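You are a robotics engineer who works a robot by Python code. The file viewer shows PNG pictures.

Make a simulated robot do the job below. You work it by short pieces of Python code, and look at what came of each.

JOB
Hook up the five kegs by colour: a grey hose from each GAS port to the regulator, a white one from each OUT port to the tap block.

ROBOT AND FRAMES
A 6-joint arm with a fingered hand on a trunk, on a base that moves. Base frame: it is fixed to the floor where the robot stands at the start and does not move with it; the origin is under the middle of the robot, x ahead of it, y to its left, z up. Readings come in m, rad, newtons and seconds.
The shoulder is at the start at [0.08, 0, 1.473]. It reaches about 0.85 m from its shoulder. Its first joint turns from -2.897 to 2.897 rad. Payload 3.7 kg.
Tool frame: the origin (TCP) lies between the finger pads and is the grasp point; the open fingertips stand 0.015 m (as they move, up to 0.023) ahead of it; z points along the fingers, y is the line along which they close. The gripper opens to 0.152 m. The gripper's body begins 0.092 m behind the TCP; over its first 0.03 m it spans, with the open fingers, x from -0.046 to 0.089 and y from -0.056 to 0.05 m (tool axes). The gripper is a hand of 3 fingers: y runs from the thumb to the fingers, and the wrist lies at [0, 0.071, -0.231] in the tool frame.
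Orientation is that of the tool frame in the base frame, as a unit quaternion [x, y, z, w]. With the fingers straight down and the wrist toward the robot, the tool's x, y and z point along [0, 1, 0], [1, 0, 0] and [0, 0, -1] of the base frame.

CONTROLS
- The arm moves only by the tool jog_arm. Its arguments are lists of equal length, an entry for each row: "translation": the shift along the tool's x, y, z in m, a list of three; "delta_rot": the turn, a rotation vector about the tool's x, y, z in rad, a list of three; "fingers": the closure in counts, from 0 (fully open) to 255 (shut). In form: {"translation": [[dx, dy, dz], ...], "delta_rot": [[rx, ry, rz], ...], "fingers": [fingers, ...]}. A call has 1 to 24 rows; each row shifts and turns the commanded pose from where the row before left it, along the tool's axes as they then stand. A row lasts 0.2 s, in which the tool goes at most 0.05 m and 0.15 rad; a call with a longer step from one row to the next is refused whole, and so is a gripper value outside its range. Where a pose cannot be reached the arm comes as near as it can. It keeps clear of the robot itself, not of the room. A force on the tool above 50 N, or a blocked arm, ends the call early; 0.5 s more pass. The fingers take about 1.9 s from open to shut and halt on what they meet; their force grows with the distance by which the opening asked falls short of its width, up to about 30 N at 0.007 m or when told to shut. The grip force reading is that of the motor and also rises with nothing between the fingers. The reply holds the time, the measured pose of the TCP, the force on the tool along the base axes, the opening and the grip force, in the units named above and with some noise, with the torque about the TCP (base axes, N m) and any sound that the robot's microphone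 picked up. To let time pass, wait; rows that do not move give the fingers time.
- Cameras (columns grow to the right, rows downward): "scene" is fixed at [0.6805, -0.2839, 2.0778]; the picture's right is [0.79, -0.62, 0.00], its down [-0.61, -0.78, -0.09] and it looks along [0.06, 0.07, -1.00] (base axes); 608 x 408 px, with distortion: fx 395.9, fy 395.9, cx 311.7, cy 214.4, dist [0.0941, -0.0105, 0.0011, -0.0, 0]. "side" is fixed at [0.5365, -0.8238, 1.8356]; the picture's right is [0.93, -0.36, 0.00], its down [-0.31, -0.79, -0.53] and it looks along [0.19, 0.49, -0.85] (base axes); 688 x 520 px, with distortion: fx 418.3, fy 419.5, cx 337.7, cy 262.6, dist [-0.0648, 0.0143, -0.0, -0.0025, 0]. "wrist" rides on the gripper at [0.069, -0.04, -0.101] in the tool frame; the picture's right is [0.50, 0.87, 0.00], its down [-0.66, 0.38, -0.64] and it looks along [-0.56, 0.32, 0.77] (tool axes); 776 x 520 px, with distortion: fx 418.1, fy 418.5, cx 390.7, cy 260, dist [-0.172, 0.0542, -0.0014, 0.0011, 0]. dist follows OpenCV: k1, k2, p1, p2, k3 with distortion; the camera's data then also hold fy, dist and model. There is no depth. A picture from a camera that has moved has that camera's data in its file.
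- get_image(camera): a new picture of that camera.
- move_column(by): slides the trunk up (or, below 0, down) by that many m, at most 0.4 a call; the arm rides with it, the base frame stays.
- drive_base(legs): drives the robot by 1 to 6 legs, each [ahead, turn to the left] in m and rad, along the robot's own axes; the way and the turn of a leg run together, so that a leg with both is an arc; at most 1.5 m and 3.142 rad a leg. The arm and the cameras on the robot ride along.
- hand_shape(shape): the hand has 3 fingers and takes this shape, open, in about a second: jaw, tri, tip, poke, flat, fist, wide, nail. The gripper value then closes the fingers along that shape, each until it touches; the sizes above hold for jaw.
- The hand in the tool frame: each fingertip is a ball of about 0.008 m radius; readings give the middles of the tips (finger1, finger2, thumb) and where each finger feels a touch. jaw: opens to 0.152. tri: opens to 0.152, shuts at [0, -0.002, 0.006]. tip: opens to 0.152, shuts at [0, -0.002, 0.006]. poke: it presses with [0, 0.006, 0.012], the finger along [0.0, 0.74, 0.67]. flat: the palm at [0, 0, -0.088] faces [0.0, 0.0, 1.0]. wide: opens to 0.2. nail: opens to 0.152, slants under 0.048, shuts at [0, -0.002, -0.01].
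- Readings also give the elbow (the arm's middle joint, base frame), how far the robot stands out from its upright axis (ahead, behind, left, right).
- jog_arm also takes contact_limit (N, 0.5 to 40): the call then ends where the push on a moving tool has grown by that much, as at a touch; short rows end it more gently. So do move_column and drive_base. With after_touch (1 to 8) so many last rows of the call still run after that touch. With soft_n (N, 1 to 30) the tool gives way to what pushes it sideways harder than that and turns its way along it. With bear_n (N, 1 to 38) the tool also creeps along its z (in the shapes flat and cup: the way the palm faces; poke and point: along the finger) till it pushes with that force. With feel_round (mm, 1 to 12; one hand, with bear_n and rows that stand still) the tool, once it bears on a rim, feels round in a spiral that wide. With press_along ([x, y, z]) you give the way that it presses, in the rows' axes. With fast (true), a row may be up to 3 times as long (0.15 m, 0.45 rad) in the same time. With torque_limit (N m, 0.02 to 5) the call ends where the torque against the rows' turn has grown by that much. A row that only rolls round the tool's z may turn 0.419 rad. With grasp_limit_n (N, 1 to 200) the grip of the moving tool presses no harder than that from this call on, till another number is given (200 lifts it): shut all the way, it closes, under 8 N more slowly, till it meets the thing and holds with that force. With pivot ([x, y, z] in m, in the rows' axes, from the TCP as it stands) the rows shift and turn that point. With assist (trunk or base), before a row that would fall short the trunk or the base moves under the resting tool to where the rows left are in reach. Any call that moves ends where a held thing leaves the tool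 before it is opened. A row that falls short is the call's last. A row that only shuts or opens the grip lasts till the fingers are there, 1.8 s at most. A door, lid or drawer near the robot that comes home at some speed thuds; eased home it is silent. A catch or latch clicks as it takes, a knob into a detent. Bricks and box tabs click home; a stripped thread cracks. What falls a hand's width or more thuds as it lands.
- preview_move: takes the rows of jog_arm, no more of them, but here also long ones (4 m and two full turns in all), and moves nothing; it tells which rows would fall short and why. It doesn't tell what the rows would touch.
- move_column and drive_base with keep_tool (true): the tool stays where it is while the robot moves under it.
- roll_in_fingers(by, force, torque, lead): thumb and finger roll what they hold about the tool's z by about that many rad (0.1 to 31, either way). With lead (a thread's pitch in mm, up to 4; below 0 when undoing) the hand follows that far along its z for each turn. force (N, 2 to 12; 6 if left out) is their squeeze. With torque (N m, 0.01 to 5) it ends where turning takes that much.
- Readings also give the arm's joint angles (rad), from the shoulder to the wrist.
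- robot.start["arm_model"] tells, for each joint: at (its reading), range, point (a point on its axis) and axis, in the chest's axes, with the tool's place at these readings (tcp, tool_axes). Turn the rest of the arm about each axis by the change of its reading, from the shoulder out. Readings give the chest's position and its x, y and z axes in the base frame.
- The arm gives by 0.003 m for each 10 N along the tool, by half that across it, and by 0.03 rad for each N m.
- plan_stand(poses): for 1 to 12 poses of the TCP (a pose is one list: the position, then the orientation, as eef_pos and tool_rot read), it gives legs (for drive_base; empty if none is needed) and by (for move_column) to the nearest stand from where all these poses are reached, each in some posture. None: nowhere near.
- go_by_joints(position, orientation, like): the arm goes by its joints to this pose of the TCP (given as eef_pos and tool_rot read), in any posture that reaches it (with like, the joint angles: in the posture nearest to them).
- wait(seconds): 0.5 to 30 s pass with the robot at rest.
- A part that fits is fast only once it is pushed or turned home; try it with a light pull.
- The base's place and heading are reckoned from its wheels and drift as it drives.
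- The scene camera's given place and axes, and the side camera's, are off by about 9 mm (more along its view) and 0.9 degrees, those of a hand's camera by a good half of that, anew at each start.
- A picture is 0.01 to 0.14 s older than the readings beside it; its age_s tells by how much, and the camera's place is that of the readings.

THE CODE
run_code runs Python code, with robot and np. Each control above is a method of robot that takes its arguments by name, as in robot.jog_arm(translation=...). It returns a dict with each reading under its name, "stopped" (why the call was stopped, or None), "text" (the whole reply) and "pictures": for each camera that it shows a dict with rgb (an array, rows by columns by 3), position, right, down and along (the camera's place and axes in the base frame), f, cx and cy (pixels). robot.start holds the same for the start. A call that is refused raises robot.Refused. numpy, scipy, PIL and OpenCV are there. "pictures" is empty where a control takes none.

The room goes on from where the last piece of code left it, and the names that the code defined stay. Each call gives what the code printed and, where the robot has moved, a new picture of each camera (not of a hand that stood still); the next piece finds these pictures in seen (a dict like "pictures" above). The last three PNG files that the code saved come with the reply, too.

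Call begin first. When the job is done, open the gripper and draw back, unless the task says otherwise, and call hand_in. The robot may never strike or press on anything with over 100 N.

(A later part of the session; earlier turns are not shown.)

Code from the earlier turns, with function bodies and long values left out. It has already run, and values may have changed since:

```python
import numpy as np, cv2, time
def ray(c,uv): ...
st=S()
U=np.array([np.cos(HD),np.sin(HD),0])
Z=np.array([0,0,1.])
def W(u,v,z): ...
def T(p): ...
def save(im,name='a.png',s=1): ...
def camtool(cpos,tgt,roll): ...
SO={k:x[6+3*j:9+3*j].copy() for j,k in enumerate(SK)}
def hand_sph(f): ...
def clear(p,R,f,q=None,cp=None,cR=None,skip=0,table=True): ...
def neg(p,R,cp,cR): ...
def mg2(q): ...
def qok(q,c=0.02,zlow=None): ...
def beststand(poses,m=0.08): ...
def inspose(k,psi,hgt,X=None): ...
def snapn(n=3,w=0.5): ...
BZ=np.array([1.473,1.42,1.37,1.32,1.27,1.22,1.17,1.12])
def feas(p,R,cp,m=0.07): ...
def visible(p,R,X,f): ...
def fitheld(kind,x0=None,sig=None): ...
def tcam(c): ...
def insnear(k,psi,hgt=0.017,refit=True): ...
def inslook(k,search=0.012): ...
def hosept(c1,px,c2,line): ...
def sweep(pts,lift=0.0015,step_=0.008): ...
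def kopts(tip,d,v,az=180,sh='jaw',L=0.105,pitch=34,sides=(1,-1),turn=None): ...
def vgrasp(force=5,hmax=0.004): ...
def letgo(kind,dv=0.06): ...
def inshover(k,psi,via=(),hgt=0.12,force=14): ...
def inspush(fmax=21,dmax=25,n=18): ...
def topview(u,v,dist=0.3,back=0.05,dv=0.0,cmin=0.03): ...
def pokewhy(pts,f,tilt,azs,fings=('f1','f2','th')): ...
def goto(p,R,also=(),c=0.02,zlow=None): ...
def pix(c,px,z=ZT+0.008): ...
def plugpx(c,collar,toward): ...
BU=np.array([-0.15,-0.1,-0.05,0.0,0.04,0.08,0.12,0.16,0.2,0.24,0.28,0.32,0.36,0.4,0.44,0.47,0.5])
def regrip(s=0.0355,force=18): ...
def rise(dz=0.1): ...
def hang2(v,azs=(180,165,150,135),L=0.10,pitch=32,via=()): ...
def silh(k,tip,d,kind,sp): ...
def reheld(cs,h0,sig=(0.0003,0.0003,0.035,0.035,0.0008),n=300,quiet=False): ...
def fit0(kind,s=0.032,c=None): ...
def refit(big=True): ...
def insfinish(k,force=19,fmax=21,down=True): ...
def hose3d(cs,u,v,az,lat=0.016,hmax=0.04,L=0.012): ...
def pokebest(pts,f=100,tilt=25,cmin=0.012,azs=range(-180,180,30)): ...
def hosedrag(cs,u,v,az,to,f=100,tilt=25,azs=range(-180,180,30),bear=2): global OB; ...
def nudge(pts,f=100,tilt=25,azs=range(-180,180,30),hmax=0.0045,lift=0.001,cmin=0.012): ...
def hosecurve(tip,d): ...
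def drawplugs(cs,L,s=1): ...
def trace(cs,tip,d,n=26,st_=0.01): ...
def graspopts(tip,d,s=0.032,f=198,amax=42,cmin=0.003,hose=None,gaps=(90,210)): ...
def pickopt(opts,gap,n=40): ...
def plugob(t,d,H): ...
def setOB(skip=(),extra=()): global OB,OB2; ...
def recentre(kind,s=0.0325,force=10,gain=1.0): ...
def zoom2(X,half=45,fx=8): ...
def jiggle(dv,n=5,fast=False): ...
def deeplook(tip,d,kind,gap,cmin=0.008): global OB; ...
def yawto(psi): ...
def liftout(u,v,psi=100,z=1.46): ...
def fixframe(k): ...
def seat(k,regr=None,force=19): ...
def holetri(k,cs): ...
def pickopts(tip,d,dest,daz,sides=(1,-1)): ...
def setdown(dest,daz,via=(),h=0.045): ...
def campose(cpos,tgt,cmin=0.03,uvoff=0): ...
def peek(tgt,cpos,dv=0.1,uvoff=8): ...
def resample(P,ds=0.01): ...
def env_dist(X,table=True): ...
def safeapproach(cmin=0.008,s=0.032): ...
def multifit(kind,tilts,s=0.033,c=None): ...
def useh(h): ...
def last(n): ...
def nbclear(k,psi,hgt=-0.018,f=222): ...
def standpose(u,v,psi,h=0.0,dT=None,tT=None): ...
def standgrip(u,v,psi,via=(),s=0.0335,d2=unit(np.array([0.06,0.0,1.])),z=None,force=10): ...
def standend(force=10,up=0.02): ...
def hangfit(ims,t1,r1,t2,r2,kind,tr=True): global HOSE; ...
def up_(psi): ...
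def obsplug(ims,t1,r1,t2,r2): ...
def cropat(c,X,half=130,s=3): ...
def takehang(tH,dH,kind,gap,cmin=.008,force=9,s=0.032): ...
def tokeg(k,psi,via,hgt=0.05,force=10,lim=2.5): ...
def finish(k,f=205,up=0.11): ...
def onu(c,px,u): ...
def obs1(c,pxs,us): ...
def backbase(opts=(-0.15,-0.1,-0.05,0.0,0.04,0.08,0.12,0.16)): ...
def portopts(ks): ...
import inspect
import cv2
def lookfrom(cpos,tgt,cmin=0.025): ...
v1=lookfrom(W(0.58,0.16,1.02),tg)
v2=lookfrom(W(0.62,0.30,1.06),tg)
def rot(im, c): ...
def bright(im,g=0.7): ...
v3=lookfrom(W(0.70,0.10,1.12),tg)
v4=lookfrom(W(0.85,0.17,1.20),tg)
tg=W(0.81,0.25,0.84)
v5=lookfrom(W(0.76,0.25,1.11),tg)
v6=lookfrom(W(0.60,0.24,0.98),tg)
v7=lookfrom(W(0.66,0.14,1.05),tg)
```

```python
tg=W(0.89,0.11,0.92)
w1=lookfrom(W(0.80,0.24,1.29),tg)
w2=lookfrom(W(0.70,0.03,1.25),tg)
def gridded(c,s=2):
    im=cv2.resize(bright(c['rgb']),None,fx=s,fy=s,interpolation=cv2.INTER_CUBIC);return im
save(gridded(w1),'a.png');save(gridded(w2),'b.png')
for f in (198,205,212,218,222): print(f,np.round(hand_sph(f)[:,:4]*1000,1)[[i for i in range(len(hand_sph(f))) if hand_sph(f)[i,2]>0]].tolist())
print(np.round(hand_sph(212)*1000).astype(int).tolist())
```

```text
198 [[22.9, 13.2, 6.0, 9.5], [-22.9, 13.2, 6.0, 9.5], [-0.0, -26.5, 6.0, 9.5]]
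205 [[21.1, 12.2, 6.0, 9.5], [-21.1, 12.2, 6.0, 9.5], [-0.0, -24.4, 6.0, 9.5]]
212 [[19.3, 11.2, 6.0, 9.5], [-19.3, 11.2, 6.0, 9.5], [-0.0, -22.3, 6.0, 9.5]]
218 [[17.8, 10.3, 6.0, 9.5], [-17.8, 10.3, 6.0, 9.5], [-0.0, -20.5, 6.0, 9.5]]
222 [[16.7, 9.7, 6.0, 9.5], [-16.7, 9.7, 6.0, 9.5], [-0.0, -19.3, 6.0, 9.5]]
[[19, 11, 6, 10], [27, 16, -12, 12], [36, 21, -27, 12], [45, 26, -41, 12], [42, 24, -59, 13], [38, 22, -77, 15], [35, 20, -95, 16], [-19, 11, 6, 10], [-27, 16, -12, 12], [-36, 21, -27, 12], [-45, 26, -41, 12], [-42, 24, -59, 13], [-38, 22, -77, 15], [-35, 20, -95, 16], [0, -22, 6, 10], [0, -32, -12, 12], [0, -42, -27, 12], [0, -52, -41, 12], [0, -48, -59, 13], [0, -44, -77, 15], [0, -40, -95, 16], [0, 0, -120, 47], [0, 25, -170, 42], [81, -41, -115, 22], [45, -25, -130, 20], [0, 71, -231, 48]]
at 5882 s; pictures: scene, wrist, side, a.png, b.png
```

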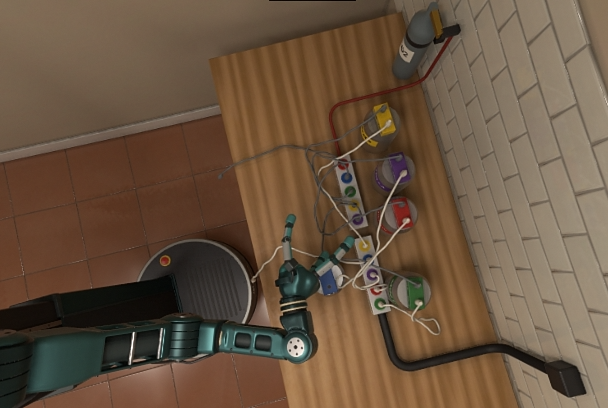

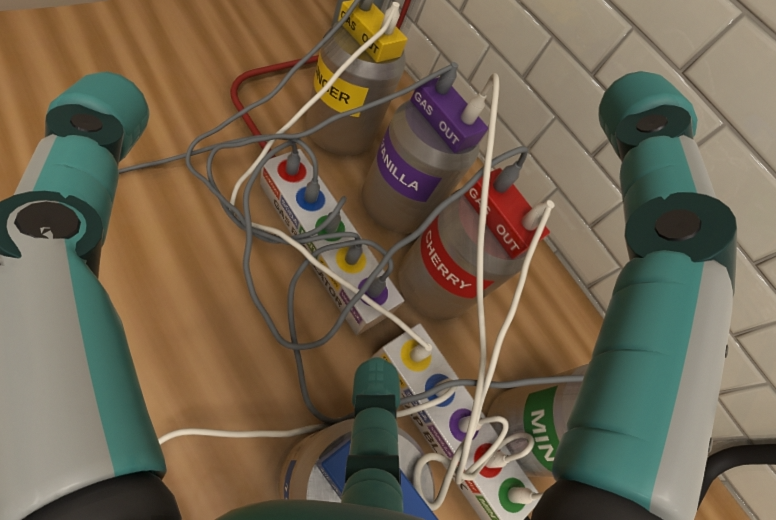

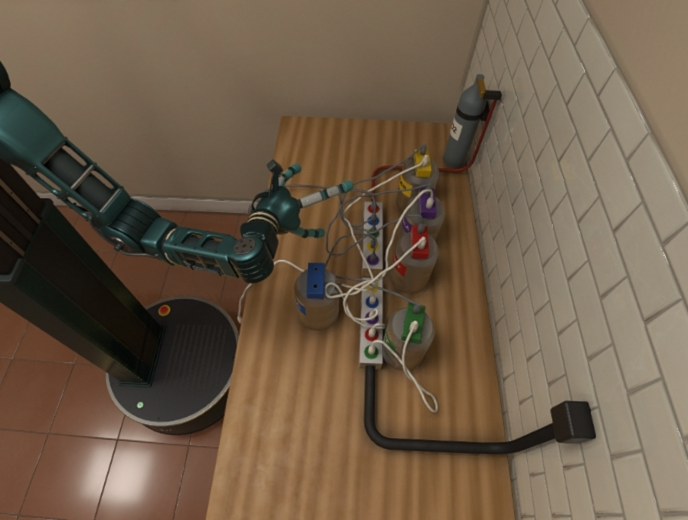

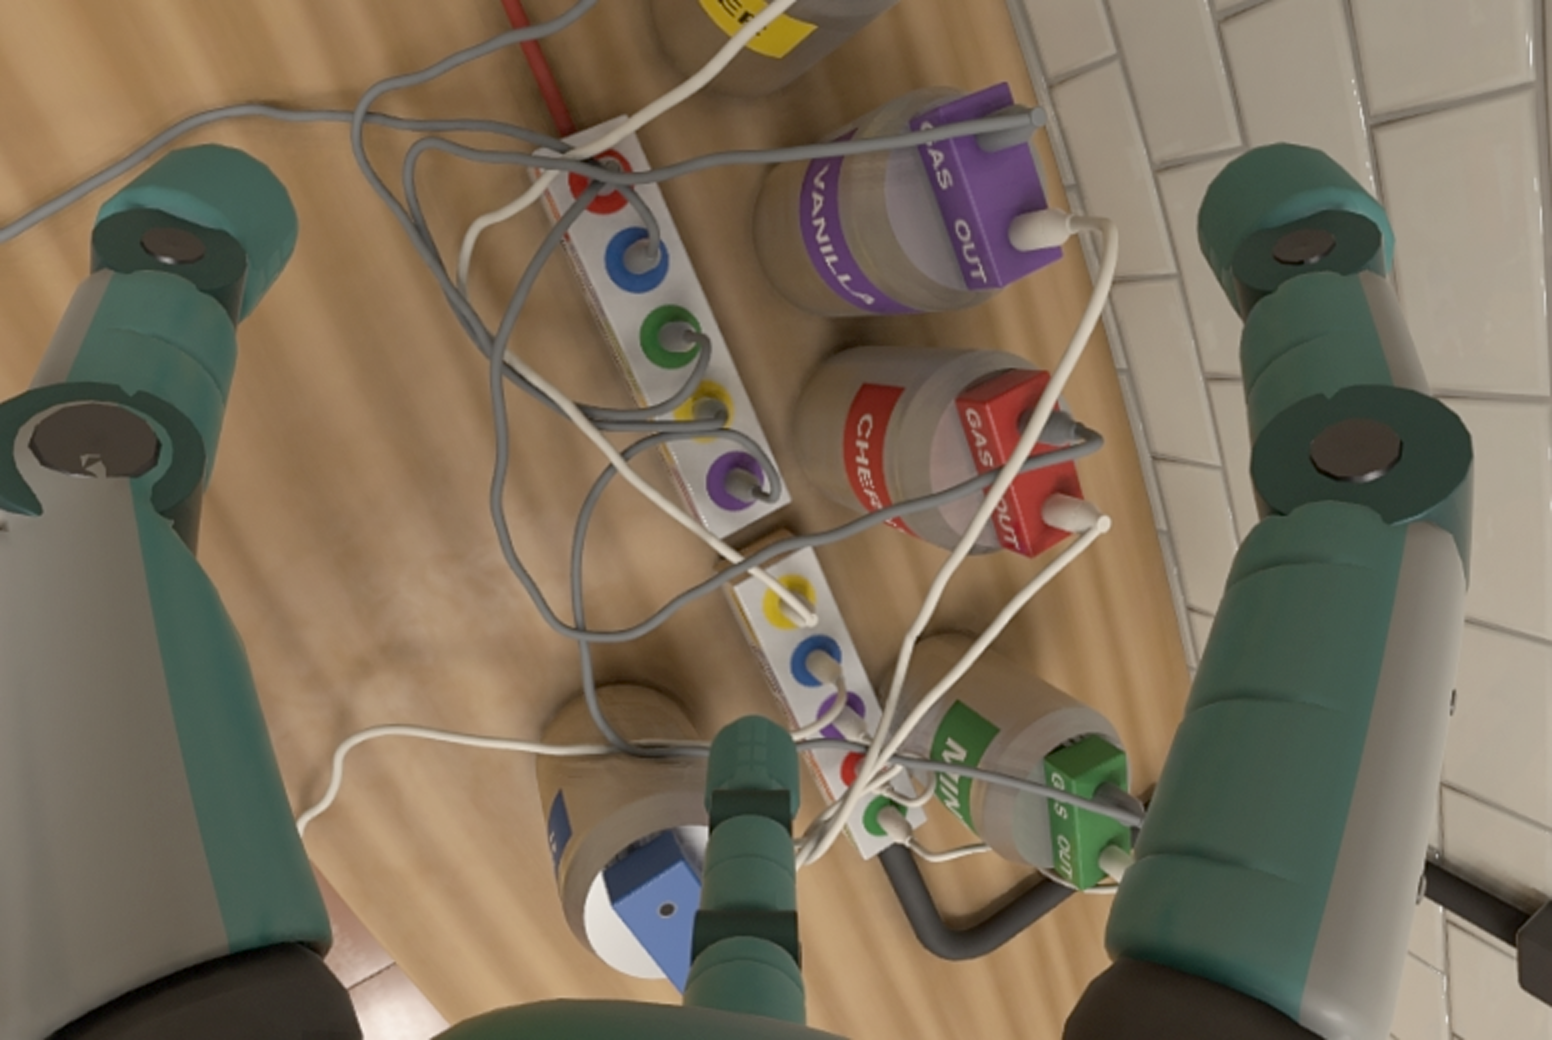

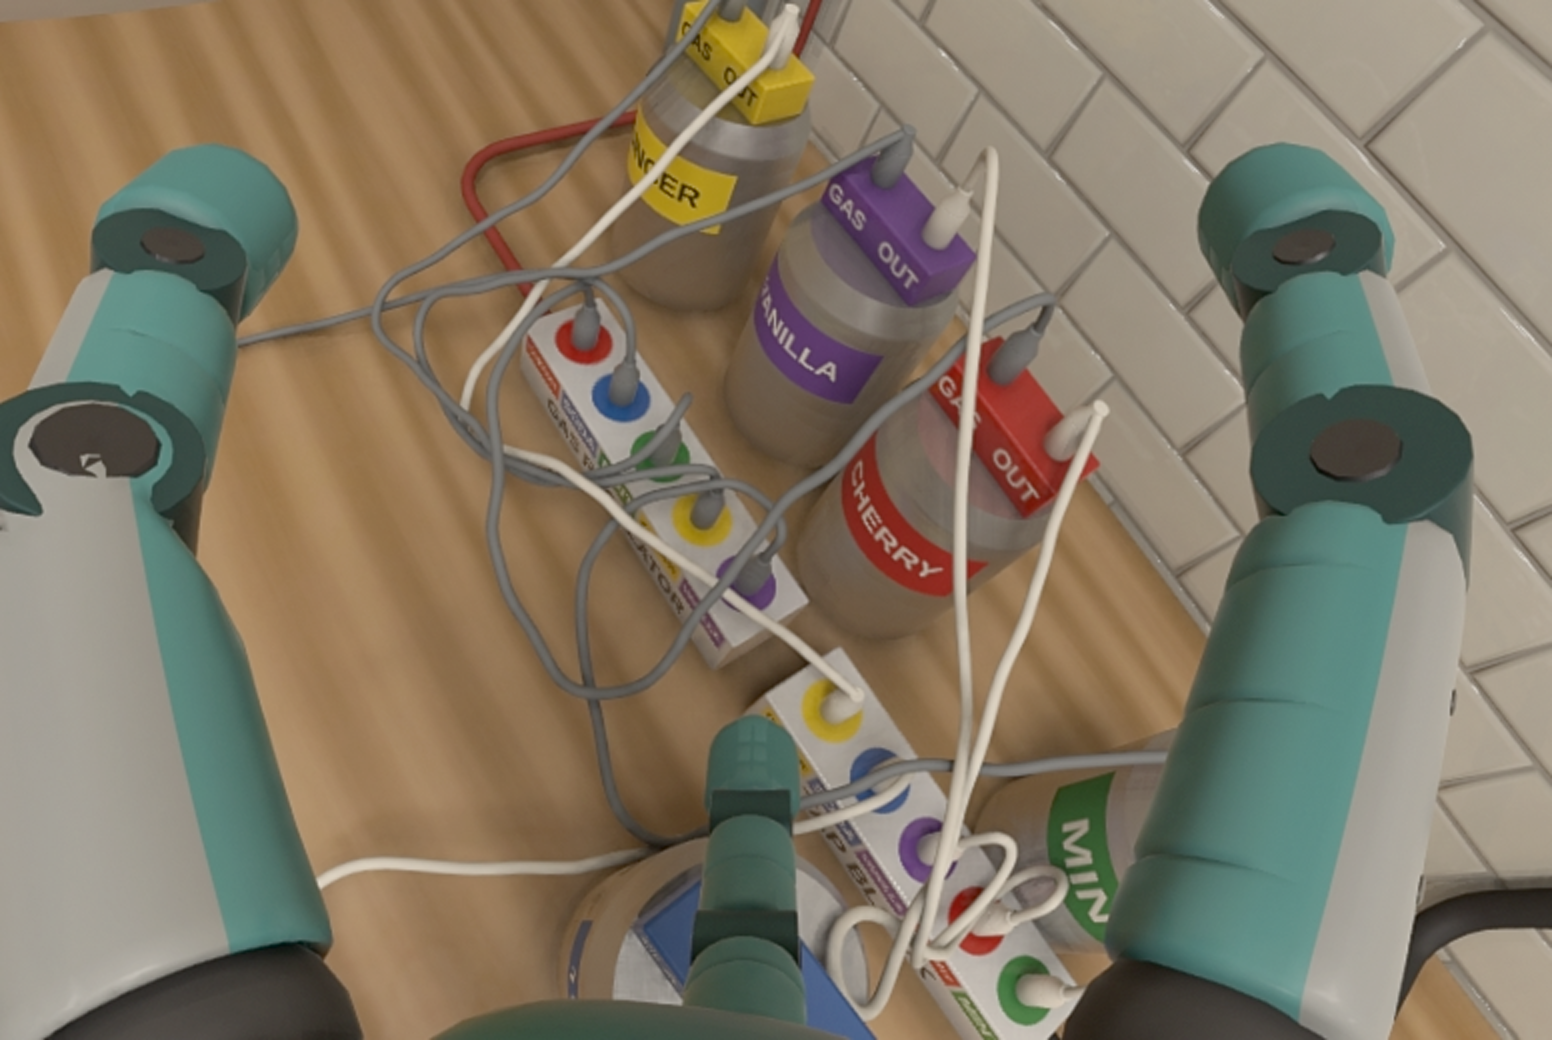

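```python
import types
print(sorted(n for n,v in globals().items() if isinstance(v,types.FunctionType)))
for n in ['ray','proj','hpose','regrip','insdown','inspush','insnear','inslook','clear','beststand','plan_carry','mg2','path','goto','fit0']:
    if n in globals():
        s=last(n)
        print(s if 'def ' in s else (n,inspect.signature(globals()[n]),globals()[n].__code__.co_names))
```

```text
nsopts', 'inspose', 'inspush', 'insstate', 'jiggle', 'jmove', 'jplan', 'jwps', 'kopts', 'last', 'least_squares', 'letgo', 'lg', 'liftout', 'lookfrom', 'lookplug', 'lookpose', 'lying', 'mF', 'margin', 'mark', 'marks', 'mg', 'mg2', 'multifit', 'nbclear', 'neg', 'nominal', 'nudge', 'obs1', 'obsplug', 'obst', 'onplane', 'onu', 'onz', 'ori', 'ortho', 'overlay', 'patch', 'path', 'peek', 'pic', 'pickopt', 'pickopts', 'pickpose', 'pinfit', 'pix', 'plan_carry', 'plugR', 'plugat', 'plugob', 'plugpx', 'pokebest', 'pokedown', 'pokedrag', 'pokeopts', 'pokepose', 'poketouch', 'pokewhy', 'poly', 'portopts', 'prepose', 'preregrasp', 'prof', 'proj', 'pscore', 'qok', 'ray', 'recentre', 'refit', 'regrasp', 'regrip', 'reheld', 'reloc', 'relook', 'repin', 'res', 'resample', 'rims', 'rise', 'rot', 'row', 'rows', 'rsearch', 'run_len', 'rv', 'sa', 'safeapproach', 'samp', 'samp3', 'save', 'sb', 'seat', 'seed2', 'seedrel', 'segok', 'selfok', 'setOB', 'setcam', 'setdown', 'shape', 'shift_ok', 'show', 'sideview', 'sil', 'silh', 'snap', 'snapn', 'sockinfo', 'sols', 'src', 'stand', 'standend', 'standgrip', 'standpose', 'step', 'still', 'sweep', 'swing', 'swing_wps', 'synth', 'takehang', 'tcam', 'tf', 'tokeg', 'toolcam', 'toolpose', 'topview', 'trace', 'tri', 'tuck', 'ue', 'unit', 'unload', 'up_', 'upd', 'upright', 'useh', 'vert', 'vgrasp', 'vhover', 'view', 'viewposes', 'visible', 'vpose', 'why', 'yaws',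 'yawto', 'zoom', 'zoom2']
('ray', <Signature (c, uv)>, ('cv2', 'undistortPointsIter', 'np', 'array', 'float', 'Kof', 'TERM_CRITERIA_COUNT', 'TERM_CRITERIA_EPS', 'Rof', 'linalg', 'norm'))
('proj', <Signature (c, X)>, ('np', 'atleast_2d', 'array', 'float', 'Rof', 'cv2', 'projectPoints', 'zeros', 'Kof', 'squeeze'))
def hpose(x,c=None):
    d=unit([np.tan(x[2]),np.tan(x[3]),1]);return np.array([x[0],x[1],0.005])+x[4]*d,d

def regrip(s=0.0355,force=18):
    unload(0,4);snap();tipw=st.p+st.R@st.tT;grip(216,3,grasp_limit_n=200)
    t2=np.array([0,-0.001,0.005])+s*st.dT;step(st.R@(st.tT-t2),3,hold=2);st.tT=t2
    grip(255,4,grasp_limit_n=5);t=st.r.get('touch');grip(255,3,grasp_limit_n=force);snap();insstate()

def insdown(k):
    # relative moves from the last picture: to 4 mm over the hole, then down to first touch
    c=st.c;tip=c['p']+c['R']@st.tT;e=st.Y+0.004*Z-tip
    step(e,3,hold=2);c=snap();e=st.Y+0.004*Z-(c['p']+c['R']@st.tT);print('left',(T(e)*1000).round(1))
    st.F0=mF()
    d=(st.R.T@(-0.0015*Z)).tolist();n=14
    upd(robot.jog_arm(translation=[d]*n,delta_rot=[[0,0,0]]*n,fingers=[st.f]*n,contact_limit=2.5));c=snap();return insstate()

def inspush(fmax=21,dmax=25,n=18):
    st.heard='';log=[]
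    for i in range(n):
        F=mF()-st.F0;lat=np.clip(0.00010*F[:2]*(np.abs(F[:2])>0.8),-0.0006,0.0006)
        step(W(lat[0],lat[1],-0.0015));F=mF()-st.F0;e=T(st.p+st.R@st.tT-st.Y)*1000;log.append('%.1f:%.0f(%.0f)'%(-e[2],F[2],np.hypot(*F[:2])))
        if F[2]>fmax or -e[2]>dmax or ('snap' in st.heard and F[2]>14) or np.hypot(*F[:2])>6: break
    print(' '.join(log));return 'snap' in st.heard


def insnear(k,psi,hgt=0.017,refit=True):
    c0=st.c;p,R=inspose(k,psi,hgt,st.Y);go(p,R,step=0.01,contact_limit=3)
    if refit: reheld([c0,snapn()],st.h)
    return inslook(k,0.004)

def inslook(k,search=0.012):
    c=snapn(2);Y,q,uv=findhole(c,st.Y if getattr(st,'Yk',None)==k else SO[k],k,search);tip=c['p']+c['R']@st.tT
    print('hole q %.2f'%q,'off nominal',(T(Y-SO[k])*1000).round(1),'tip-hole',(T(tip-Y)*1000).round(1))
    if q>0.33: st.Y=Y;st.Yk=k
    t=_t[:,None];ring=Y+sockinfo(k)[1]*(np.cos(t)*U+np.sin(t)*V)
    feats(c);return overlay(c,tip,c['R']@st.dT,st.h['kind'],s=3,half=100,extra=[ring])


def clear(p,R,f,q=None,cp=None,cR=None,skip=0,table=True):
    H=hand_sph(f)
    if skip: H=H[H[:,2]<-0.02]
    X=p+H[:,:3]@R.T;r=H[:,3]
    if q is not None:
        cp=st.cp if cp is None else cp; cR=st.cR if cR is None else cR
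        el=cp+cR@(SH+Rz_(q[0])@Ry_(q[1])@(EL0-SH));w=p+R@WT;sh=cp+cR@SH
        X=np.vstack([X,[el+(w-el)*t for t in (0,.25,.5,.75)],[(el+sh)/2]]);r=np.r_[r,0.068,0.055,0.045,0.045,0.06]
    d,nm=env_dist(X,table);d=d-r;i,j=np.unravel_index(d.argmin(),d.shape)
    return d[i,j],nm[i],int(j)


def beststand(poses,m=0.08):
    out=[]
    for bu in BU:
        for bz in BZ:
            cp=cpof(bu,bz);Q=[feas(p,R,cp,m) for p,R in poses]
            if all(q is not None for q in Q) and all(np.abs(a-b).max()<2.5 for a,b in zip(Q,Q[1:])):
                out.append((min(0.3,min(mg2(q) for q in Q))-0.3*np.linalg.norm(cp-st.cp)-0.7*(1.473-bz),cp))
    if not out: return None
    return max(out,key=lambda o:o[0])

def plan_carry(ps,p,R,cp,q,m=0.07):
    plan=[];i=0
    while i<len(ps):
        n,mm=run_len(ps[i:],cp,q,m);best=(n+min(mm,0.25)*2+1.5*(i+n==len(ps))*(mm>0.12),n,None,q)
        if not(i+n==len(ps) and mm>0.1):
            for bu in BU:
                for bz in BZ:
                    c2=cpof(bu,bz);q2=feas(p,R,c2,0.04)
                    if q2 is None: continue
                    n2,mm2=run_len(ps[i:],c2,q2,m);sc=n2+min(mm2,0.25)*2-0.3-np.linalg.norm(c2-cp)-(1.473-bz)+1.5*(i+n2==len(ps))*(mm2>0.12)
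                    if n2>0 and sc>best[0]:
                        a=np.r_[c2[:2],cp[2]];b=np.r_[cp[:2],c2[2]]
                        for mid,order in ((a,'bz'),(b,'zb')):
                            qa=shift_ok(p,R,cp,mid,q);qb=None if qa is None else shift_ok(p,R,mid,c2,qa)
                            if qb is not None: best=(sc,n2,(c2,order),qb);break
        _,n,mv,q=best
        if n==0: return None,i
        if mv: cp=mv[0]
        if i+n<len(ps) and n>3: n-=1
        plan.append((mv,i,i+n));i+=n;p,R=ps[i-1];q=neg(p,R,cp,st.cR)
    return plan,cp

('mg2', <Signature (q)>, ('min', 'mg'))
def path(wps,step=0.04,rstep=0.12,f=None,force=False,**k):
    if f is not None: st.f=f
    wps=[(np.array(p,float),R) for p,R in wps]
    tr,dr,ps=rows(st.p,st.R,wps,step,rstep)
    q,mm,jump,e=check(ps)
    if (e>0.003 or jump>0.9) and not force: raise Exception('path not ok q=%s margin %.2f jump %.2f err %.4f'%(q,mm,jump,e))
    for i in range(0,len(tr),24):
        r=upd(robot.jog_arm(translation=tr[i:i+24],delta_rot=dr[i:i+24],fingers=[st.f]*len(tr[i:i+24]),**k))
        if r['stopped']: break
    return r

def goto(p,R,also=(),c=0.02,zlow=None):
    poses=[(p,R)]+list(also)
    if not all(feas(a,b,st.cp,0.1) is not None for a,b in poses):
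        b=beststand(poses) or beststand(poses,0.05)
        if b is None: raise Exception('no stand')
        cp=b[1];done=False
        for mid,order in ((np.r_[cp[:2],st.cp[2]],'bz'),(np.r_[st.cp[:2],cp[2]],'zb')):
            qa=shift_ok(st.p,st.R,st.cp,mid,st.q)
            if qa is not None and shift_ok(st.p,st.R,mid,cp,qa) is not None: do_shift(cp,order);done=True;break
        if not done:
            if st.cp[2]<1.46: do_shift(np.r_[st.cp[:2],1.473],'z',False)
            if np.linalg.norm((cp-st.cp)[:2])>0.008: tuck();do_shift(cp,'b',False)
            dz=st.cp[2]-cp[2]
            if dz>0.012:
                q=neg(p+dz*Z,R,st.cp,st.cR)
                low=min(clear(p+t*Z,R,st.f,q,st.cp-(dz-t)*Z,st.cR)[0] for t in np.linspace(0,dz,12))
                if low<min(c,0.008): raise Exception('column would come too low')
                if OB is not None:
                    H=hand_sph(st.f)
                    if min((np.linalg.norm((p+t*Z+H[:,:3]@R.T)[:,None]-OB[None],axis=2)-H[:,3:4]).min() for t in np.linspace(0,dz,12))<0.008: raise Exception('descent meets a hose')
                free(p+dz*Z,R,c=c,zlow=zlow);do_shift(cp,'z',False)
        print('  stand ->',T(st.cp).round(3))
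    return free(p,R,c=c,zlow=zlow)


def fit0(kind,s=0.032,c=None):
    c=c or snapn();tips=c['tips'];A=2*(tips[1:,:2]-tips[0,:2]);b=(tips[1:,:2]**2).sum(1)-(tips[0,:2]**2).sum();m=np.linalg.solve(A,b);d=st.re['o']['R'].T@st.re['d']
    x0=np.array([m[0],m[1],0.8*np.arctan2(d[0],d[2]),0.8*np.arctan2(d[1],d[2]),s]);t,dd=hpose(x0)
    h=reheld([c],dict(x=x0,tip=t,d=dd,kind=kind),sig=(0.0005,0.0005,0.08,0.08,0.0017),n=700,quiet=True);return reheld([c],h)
at 5882 s; pictures: none, as the robot has not moved
```

```python
def dens(P,n=160):
    from scipy.interpolate import splprep,splev
    P=np.array(P,float);tck,u_=splprep(P.T,s=0,k=min(2,len(P)-1));return np.array(splev(np.linspace(0,1,n),tck)).T
def rays(c,P): return np.array([np.ravel(ray(c,p)) for p in P])
def rec3(cA,PA,cB,PB,s=2,n=120):
    A=rays(cA,(dens(PA,n)+0.5)/s-0.5);B=rays(cB,(dens(PB,n)+0.5)/s-0.5);a,b=cA['position'],cB['position']
    N=np.cross(A[:,None],B[None]);D=np.abs(N@(b-a))/np.linalg.norm(N,axis=2)
    C=np.full((n+1,n+1),1e9);C[0,0]=0;pen=0.0012
    for i in range(n):
        for j in range(n): C[i+1,j+1]=D[i,j]+min(C[i,j],C[i,j+1]+pen,C[i+1,j]+pen)
    i=j=n;out=[];err=[]
    while i>0 and j>0:
        t=np.linalg.lstsq(np.c_[A[i-1],-B[j-1]],b-a,rcond=None)[0];out.append((a+t[0]*A[i-1]+b+t[1]*B[j-1])/2);err.append(D[i-1,j-1])
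        k=np.argmin([C[i-1,j-1],C[i-1,j]+pen,C[i,j-1]+pen]);i-=k!=2;j-=k!=1
    X=np.array(out[::-1]);from scipy.ndimage import gaussian_filter1d
    X=gaussian_filter1d(X,2,axis=0,mode='nearest');L=np.r_[0,np.cumsum(np.linalg.norm(np.diff(X,axis=0),axis=1))]
    t=np.arange(0,L[-1],0.005);print('len %.3f err %.1f'%(L[-1],1000*np.mean(err)));return np.array([np.interp(t,L,X[:,i]) for i in range(3)]).T
HS={}
HS['G2']=rec3(w1,[(1075,435),(1100,442),(1040,462),(960,490),(880,518),(800,542),(720,578),(660,618),(620,637),(570,632),(525,580),(497,500),(497,420),(497,350),(525,280),(570,215),(605,182)],w2,[(1040,328),(1047,297),(990,325),(930,380),(870,430),(800,495),(750,560),(700,620),(655,680),(600,695),(555,675),(510,600),(492,500),(495,400),(520,340),(560,295),(588,288)])
HS['W2']=rec3(w1,[(1075,222),(1105,222),(1110,260),(1085,340),(1040,420),(990,505),(945,570),(915,635),(890,720),(860,785),(830,845)],w2,[(968,188),(988,150),(990,200),(975,340),(963,480),(960,580),(965,700),(962,780),(940,870),(920,950)])
HS['W4']=rec3(w1,[(812,620),(740,560),(650,495),(570,410),(510,360),(465,290),(470,230),(540,180),(620,130),(700,80),(780,0)],w2,[(858,695),(790,640),(700,575),(610,505),(560,468),(505,450),(468,400),(490,350),(550,275),(640,185),(700,125)])
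HS['Hp']=rec3(w1,[(755,490),(775,495),(770,460),(735,433),(680,430),(620,460),(582,520),(577,600),(590,690),(625,745),(700,750),(800,746),(900,760),(1000,778),(1080,800)],w2,[(770,550),(783,525),(760,497),(700,484),(640,500),(595,550),(581,620),(595,720),(610,800),(650,838),(800,803),(920,765),(1000,770),(1165,757)])
HS['Hg']=rec3(w1,[(695,340),(708,345),(700,380),(660,408),(590,412)],w2,[(675,420),(688,397),(680,420),(650,455),(600,473),(565,472)])
HS['Hy']=rec3(w1,[(722,410),(722,422),(660,428),(590,425)],w2,[(716,490),(712,470),(660,470),(585,485)])
HS['W1']=rec3(w1,[(1102,523),(1040,580),(970,660),(900,730),(860,790),(810,860)],w2,[(1100,410),(1065,500),(1030,610),(995,700),(970,780),(920,900)])
def plan_img(extra=(),box=(0.68,1.10,-0.16,0.36),res=0.0006):
    u0,u1,v0,v1=box;w=int((v1-v0)/res);h=int((u1-u0)/res);im=np.full((h,w,3),235,np.uint8);el=np.full((int(0.32/res),w,3),225,np.uint8)
    P2=lambda t:(int((v1-t[1])/res),int((u1-t[0])/res));P3=lambda t:(int((v1-t[1])/res),int((1.09-t[2])/res))
    for k,X in SO.items():
        cv2.circle(im,P2(T(X)),int(0.008/res),(0,0,0),1);cv2.putText(im,k,(P2(T(X))[0]-20,P2(T(X))[1]+28),0,0.4,(0,0,0));cv2.circle(el,P3(T(X)),4,(0,0,0),1)
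    for a,b in (('R1','R2'),('P1','P2'),('G1','G2'),('B1','B2')): cv2.circle(im,P2(T((SO[a]+SO[b])/2)),int(0.055/res),(120,120,120),1)
    cols=[(200,0,0),(150,0,200),(200,160,0),(90,0,120),(0,150,0),(160,160,0),(255,100,100),(0,0,255),(0,160,160)]
    for (k,X),col in zip(HS.items(),cols):
        t=[T(x) for x in X]
        cv2.polylines(im,[np.array([P2(a) for a in t])],False,col,3);cv2.polylines(el,[np.array([P3(a) for a in t])],False,col,2)
        for a in t[::10]: cv2.putText(im,'%d'%(1000*a[2]),(P2(a)[0]+4,P2(a)[1]),0,0.35,col)
        cv2.putText(im,k,P2(t[len(t)//2]+np.array([0.008,0,0])),0,0.6,col,2)
    for X,r in extra:
        cv2.circle(im,P2(T(X)),int(r/res),(0,110,110),1);cv2.circle(el,P3(T(X)),int(r/res),(0,110,110),1)
    return np.vstack([im,el])
save(plan_img(),'a.png')
```

```text
Traceback (most recent call last):
  File "code456", line 19, in <module>
    HS['G2']=rec3(w1,[(1075,435),(1100,442),(1040,462),(960,490),(880,518),(800,542),(720,578),(660,618),(620,637),(570,632),(525,580),(497,500),(497,420),(497,350),(525,280),(570,215),(605,182)],w2,[(1040,328),(1047,297),(990,325),(930,380),(870,430),(800,495),(750,560),(700,620),(655,680),(600,695),(555,675),(510,600),(492,500),(495,400),(520,340),(560,295),(588,288)])
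             ~~~~^^^^^^^^^^^^^^^^^^^^^^^^^^^^^^^^^^^^^^^^^^^^^^^^^^^^^^^^^^^^^^^^^^^^^^^^^^^^^^^^^^^^^^^^^^^^^^^^^^^^^^^^^^^^^^^^^^^^^^^^^^^^^^^^^^^^^^^^^^^^^^^^^^^^^^^^^^^^^^^^^^^^^^^^^^^^^^^^^^^^^^^^^^^^^^^^^^^^^^^^^^^^^^^^^^^^^^^^^^^^^^^^^^^^^^^^^^^^^^^^^^^^^^^^^^^^^^^^^^^^^^^^^^^^^^^^^^^^^^^^^^^^^^^^^^^^^^^^^^^^^^^^^^^^^^^^^^^^^^^^^^^^^^^^^^^^^^^^^^^^^^^^^^^^^^^^^^^^
  File "code456", line 7, in rec3
    N=np.cross(A[:,None],B[None]);D=np.abs(N@(b-a))/np.linalg.norm(N,axis=2)
ValueError: incompatible dimensions for cross product
(dimension must be 2 or 3)
at 5882 s; pictures: none, as the robot has not moved
```

```python
import dis
def gl(co):
    s={i.argval for i in dis.get_instructions(co) if i.opname=='LOAD_GLOBAL'}
    for c in co.co_consts:
        if hasattr(c,'co_code'): s|=gl(c)
    return s
mine={'rot','dens','rays','bright','lookfrom','gridded','HS','v1','v2','v3','v4','v5','v6','v7','w1','w2','tg','R0','R1','e1','e2','e3','P_','tl','wp','Rn','rec3','plan_img','gl','ps','psi0','cs','c1','c2','o2'}
for n_,v_ in list(globals().items()):
    if isinstance(v_,types.FunctionType) and n_ not in mine and v_.__globals__ is globals():
        x_=gl(v_.__code__)&mine
        if x_: print(n_,x_)
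print(ray(w1,(300,200)))
```

```text
res {'R0'}
(array([ 0.8319, -0.1086,  1.2973]), array([ 0.0427, -0.1556, -0.9869]))
at 5882 s; pictures: none, as the robot has not moved
```

```python
def rays(c,P): return np.array([np.ravel(ray(c,p)[1]) for p in P])
HS={}
HS['G2']=rec3(w1,[(1075,435),(1100,442),(1040,462),(960,490),(880,518),(800,542),(720,578),(660,618),(620,637),(570,632),(525,580),(497,500),(497,420),(497,350),(525,280),(570,215),(605,182)],w2,[(1040,328),(1047,297),(990,325),(930,380),(870,430),(800,495),(750,560),(700,620),(655,680),(600,695),(555,675),(510,600),(492,500),(495,400),(520,340),(560,295),(588,288)])
HS['W2']=rec3(w1,[(1075,222),(1105,222),(1110,260),(1085,340),(1040,420),(990,505),(945,570),(915,635),(890,720),(860,785),(830,845)],w2,[(968,188),(988,150),(990,200),(975,340),(963,480),(960,580),(965,700),(962,780),(940,870),(920,950)])
HS['W4']=rec3(w1,[(812,620),(740,560),(650,495),(570,410),(510,360),(465,290),(470,230),(540,180),(620,130),(700,80),(780,0)],w2,[(858,695),(790,640),(700,575),(610,505),(560,468),(505,450),(468,400),(490,350),(550,275),(640,185),(700,125)])
HS['Hp']=rec3(w1,[(755,490),(775,495),(770,460),(735,433),(680,430),(620,460),(582,520),(577,600),(590,690),(625,745),(700,750),(800,746),(900,760),(1000,778),(1080,800)],w2,[(770,550),(783,525),(760,497),(700,484),(640,500),(595,550),(581,620),(595,720),(610,800),(650,838),(800,803),(920,765),(1000,770),(1165,757)])
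HS['Hg']=rec3(w1,[(695,340),(708,345),(700,380),(660,408),(590,412)],w2,[(675,420),(688,397),(680,420),(650,455),(600,473),(565,472)])
HS['Hy']=rec3(w1,[(722,410),(722,422),(660,428),(590,425)],w2,[(716,490),(712,470),(660,470),(585,485)])
HS['W1']=rec3(w1,[(1102,523),(1040,580),(970,660),(900,730),(860,790),(810,860)],w2,[(1100,410),(1065,500),(1030,610),(995,700),(970,780),(920,900)])
def plan_img(extra=(),box=(0.68,1.10,-0.16,0.36),res=0.0006):
    u0,u1,v0,v1=box;w=int((v1-v0)/res);h=int((u1-u0)/res);im=np.full((h,w,3),235,np.uint8);el=np.full((int(0.32/res),w,3),225,np.uint8)
    P2=lambda t:(int((v1-t[1])/res),int((u1-t[0])/res));P3=lambda t:(int((v1-t[1])/res),int((1.09-t[2])/res))
    for k,X in SO.items():
        cv2.circle(im,P2(T(X)),int(0.008/res),(0,0,0),1);cv2.putText(im,k,(P2(T(X))[0]-20,P2(T(X))[1]+28),0,0.4,(0,0,0));cv2.circle(el,P3(T(X)),4,(0,0,0),1)
    for a,b in (('R1','R2'),('P1','P2'),('G1','G2'),('B1','B2')): cv2.circle(im,P2(T((SO[a]+SO[b])/2)),int(0.055/res),(120,120,120),1)
    cols=[(200,0,0),(150,0,200),(200,160,0),(90,0,120),(0,150,0),(160,160,0),(255,100,100),(0,0,255),(0,160,160)]
    for (k,X),col in zip(HS.items(),cols):
        t=[T(x) for x in X]
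        cv2.polylines(im,[np.array([P2(a) for a in t])],False,col,3);cv2.polylines(el,[np.array([P3(a) for a in t])],False,col,2)
        for a in t[::10]: cv2.putText(im,'%d'%(1000*a[2]),(P2(a)[0]+4,P2(a)[1]),0,0.35,col)
        cv2.putText(im,k,P2(t[len(t)//2]+np.array([0.008,0,0])),0,0.6,col,2)
    for X,r in extra:
        cv2.circle(im,P2(T(X)),int(r/res),(0,110,110),1);cv2.circle(el,P3(T(X)),int(r/res),(0,110,110),1)
    return np.vstack([im,el])
save(plan_img(),'a.png')
```

```text
len 0.561 err 0.8
len 0.437 err 0.8
len 0.523 err 0.9
len 0.548 err 1.6
len 0.119 err 0.7
len 0.107 err 0.2
len 0.234 err 0.3
at 5882 s; pictures: a.png
```

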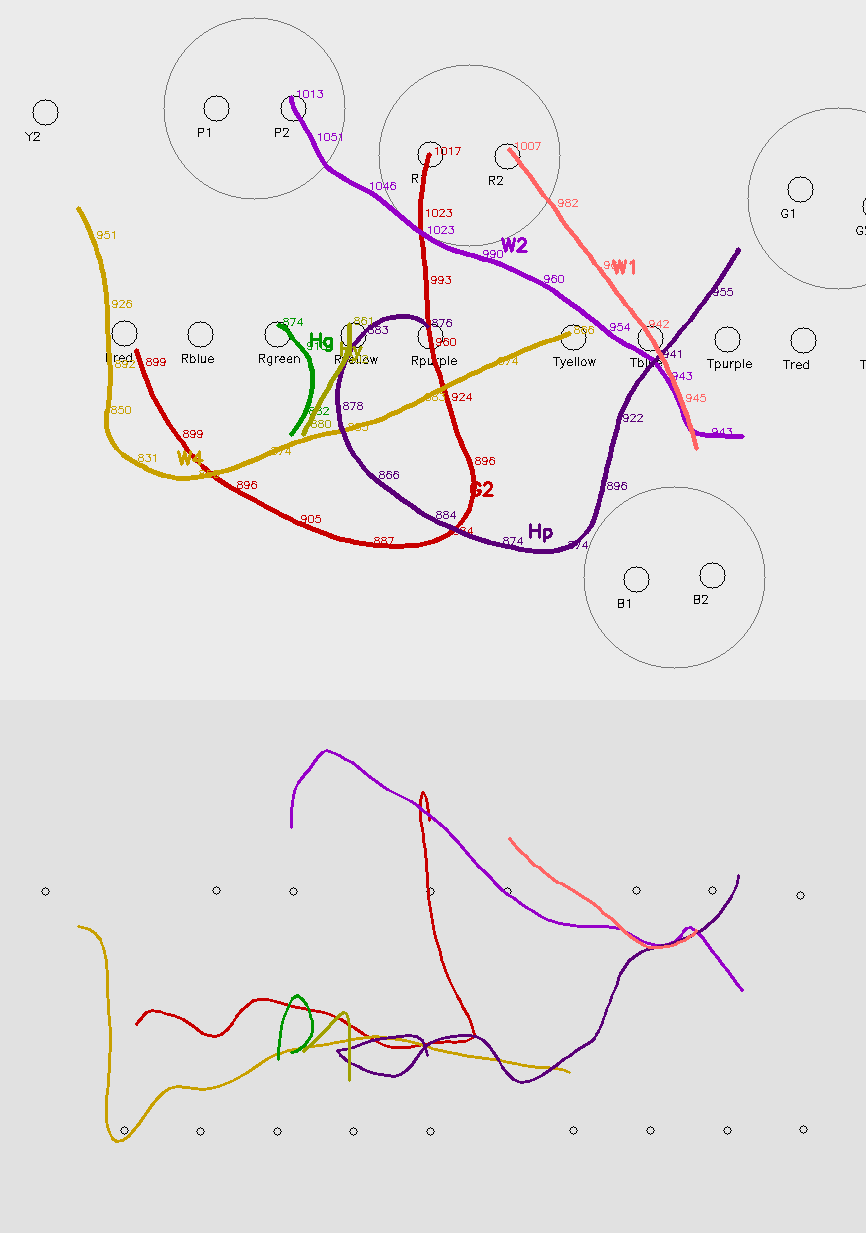

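```python
def setnom(s=0.031):
    st.dT=np.array([0,0,1.]);st.tT=np.array([0,0,0.005+s])
setnom()
print(BU,BZ)
def stands(poses,bv,m=0.08):
    out=[]
    for bu in BU:
        for bz in BZ:
            cp=W(bu,bv,bz);Q=[feas(p,R,cp,m) for p,R in poses]
            if all(q is not None for q in Q) and all(np.abs(a-b).max()<2.5 for a,b in zip(Q,Q[1:])): out.append((round(float(min(mg2(q) for q in Q)),2),round(float(bu),2),round(float(bz),2)))
    return sorted(out,reverse=True)
for k in ('Rpurple','Rgreen','B1'):
    print(k)
    for psi in range(-60,166,15):
        ps=[inspose(k,psi,h_) for h_ in ((0.10,0.04,-0.025) if k[0]=='R' else (0.05,-0.025))]
        cl=clear(*inspose(k,psi,-0.018),212,skip=1)
        print('  psi',psi,'clr %.0f %s'%(1000*cl[0],cl[1]),[(bv,(stands(ps,bv) or [None])[0]) for bv in (0.0,0.12,0.24,0.36)])
```

```text
[-0.15 -0.1  -0.05  0.    0.04  0.08  0.12  0.16  0.2   0.24  0.28  0.32  0.36  0.4   0.44  0.47  0.5 ] [1.473 1.42  1.37  1.32  1.27  1.22  1.17  1.12 ]
Rpurple
  psi -60 clr -6 kegR [(0.0, None), (0.12, None), (0.24, None), (0.36, None)]
  psi -45 clr 2 kegR [(0.0, None), (0.12, None), (0.24, None), (0.36, None)]
  psi -30 clr 13 kegR [(0.0, None), (0.12, None), (0.24, None), (0.36, None)]
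  psi -15 clr 24 kegR [(0.0, None), (0.12, None), (0.24, None), (0.36, None)]
  psi 0 clr 18 kegR [(0.0, None), (0.12, None), (0.24, None), (0.36, None)]
  psi 15 clr 6 kegR [(0.0, None), (0.12, None), (0.24, None), (0.36, None)]
  psi 30 clr -4 kegR [(0.0, None), (0.12, None), (0.24, None), (0.36, None)]
  psi 45 clr -8 kegR [(0.0, None), (0.12, None), (0.24, None), (0.36, (0.1, 0.47, 1.47))]
  psi 60 clr -6 kegR [(0.0, None), (0.12, None), (0.24, None), (0.36, (0.24, 0.47, 1.47))]
  psi 75 clr 2 kegR [(0.0, None), (0.12, None), (0.24, (0.22, 0.4, 1.47)), (0.36, (0.38, 0.47, 1.47))]
  psi 90 clr 13 kegR [(0.0, None), (0.12, (0.17, 0.4, 1.47)), (0.24, (0.36, 0.4, 1.47)), (0.36, (0.52, 0.44, 1.47))]
  psi 105 clr 24 kegR [(0.0, (0.18, 0.4, 1.47)), (0.12, (0.32, 0.32, 1.42)), (0.24, (0.49, 0.4, 1.47)), (0.36, (0.64, 0.44, 1.47))]
  psi 120 clr 18 kegR [(0.0, (0.32, 0.4, 1.47)), (0.12, (0.5, 0.36, 1.47)), (0.24, (0.62, 0.4, 1.47)), (0.36, (0.46, 0.32, 1.37))]
  psi 135 clr 6 kegR [(0.0, (0.46, 0.4, 1.47)), (0.12, (0.62, 0.36, 1.47)), (0.24, (0.45, 0.36, 1.47)), (0.36, (0.22, 0.24, 1.27))]
  psi 150 clr -4 kegR [(0.0, (0.59, 0.4, 1.47)), (0.12, (0.43, 0.36, 1.47)), (0.24, (0.18, 0.32, 1.47)), (0.36, None)]
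  psi 165 clr -8 kegR [(0.0, (0.51, 0.5, 1.47)), (0.12, (0.14, 0.32, 1.47)), (0.24, None), (0.36, (0.35, 0.5, 1.47))]
Rgreen
  psi -60 clr 18 kegP [(0.0, (0.13, 0.44, 1.47)), (0.12, None), (0.24, None), (0.36, None)]
  psi -45 clr 18 kegP [(0.0, None), (0.12, None), (0.24, None), (0.36, None)]
  psi -30 clr 25 kegP [(0.0, None), (0.12, None), (0.24, None), (0.36, None)]
  psi -15 clr 32 block [(0.0, None), (0.12, None), (0.24, None), (0.36, None)]
  psi 0 clr 32 block [(0.0, None), (0.12, None), (0.24, None), (0.36, None)]
  psi 15 clr 32 block [(0.0, None), (0.12, None), (0.24, None), (0.36, None)]
  psi 30 clr 32 kegP [(0.0, None), (0.12, None), (0.24, None), (0.36, None)]
  psi 45 clr 23 kegP [(0.0, None), (0.12, None), (0.24, None), (0.36, None)]
  psi 60 clr 18 kegP [(0.0, None), (0.12, None), (0.24, None), (0.36, (0.09, 0.44, 1.47))]
  psi 75 clr 18 kegP [(0.0, None), (0.12, None), (0.24, None), (0.36, (0.22, 0.44, 1.47))]
  psi 90 clr 25 kegP [(0.0, None), (0.12, None), (0.24, (0.21, 0.4, 1.47)), (0.36, (0.41, 0.4, 1.47))]
  psi 105 clr 32 block [(0.0, None), (0.12, (0.21, 0.4, 1.47)), (0.24, (0.36, 0.4, 1.47)), (0.36, (0.54, 0.4, 1.47))]
  psi 120 clr 32 block [(0.0, (0.19, 0.44, 1.47)), (0.12, (0.35, 0.4, 1.47)), (0.24, (0.51, 0.36, 1.47)), (0.36, (0.62, 0.4, 1.47))]
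  psi 135 clr 32 block [(0.0, (0.36, 0.36, 1.42)), (0.12, (0.49, 0.4, 1.47)), (0.24, (0.62, 0.4, 1.47)), (0.36, (0.39, 0.36, 1.47))]
  psi 150 clr 32 kegP [(0.0, (0.5, 0.4, 1.47)), (0.12, (0.62, 0.4, 1.47)), (0.24, (0.37, 0.32, 1.47)), (0.36, (0.12, 0.24, 1.32))]
  psi 165 clr 23 kegP [(0.0, (0.62, 0.4, 1.47)), (0.12, (0.43, 0.5, 1.47)), (0.24, None), (0.36, (0.13, 0.5, 1.47))]
B1
  psi -60 clr 33 headB [(0.0, None), (0.12, None), (0.24, None), (0.36, None)]
  psi -45 clr 33 headB [(0.0, None), (0.12, None), (0.24, None), (0.36, None)]
  psi -30 clr 33 headB [(0.0, None), (0.12, None), (0.24, None), (0.36, None)]
  psi -15 clr 33 headB [(0.0, None), (0.12, None), (0.24, None), (0.36, None)]
  psi 0 clr 33 headB [(0.0, None), (0.12, None), (0.24, None), (0.36, None)]
  psi 15 clr 33 headB [(0.0, None), (0.12, None), (0.24, None), (0.36, None)]
  psi 30 clr 35 headB [(0.0, None), (0.12, None), (0.24, None), (0.36, None)]
  psi 45 clr 34 headB [(0.0, None), (0.12, None), (0.24, None), (0.36, (0.16, 0.32, 1.47))]
  psi 60 clr 33 headB [(0.0, None), (0.12, None), (0.24, (0.16, 0.2, 1.47)), (0.36, (0.33, 0.28, 1.47))]
  psi 75 clr 33 headB [(0.0, None), (0.12, (0.18, 0.16, 1.47)), (0.24, (0.3, 0.2, 1.47)), (0.36, (0.44, 0.28, 1.47))]
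  psi 90 clr 33 headB [(0.0, (0.15, 0.08, 1.32)), (0.12, (0.29, 0.16, 1.47)), (0.24, (0.41, 0.2, 1.47)), (0.36, (0.54, 0.28, 1.47))]
  psi 105 clr 33 headB [(0.0, (0.35, 0.12, 1.47)), (0.12, (0.4, 0.16, 1.47)), (0.24, (0.52, 0.2, 1.47)), (0.36, (0.51, 0.24, 1.47))]
  psi 120 clr 33 headB [(0.0, (0.47, 0.12, 1.47)), (0.12, (0.51, 0.12, 1.47)), (0.24, (0.5, 0.16, 1.47)), (0.36, (0.31, 0.16, 1.37))]
  psi 135 clr 33 headB [(0.0, (0.57, 0.12, 1.47)), (0.12, (0.46, 0.08, 1.42)), (0.24, (0.25, 0.08, 1.32)), (0.36, (0.19, 0.5, 1.47))]
  psi 150 clr 35 headB [(0.0, (0.42, 0.08, 1.47)), (0.12, (0.21, 0.08, 1.47)), (0.24, (0.24, 0.5, 1.47)), (0.36, (0.37, 0.47, 1.47))]
  psi 165 clr 34 headB [(0.0, (0.13, 0.04, 1.42)), (0.12, None), (0.24, (0.31, 0.4, 1.47)), (0.36, (0.47, 0.36, 1.47))]
at 5882 s; pictures: none, as the robot has not moved
```

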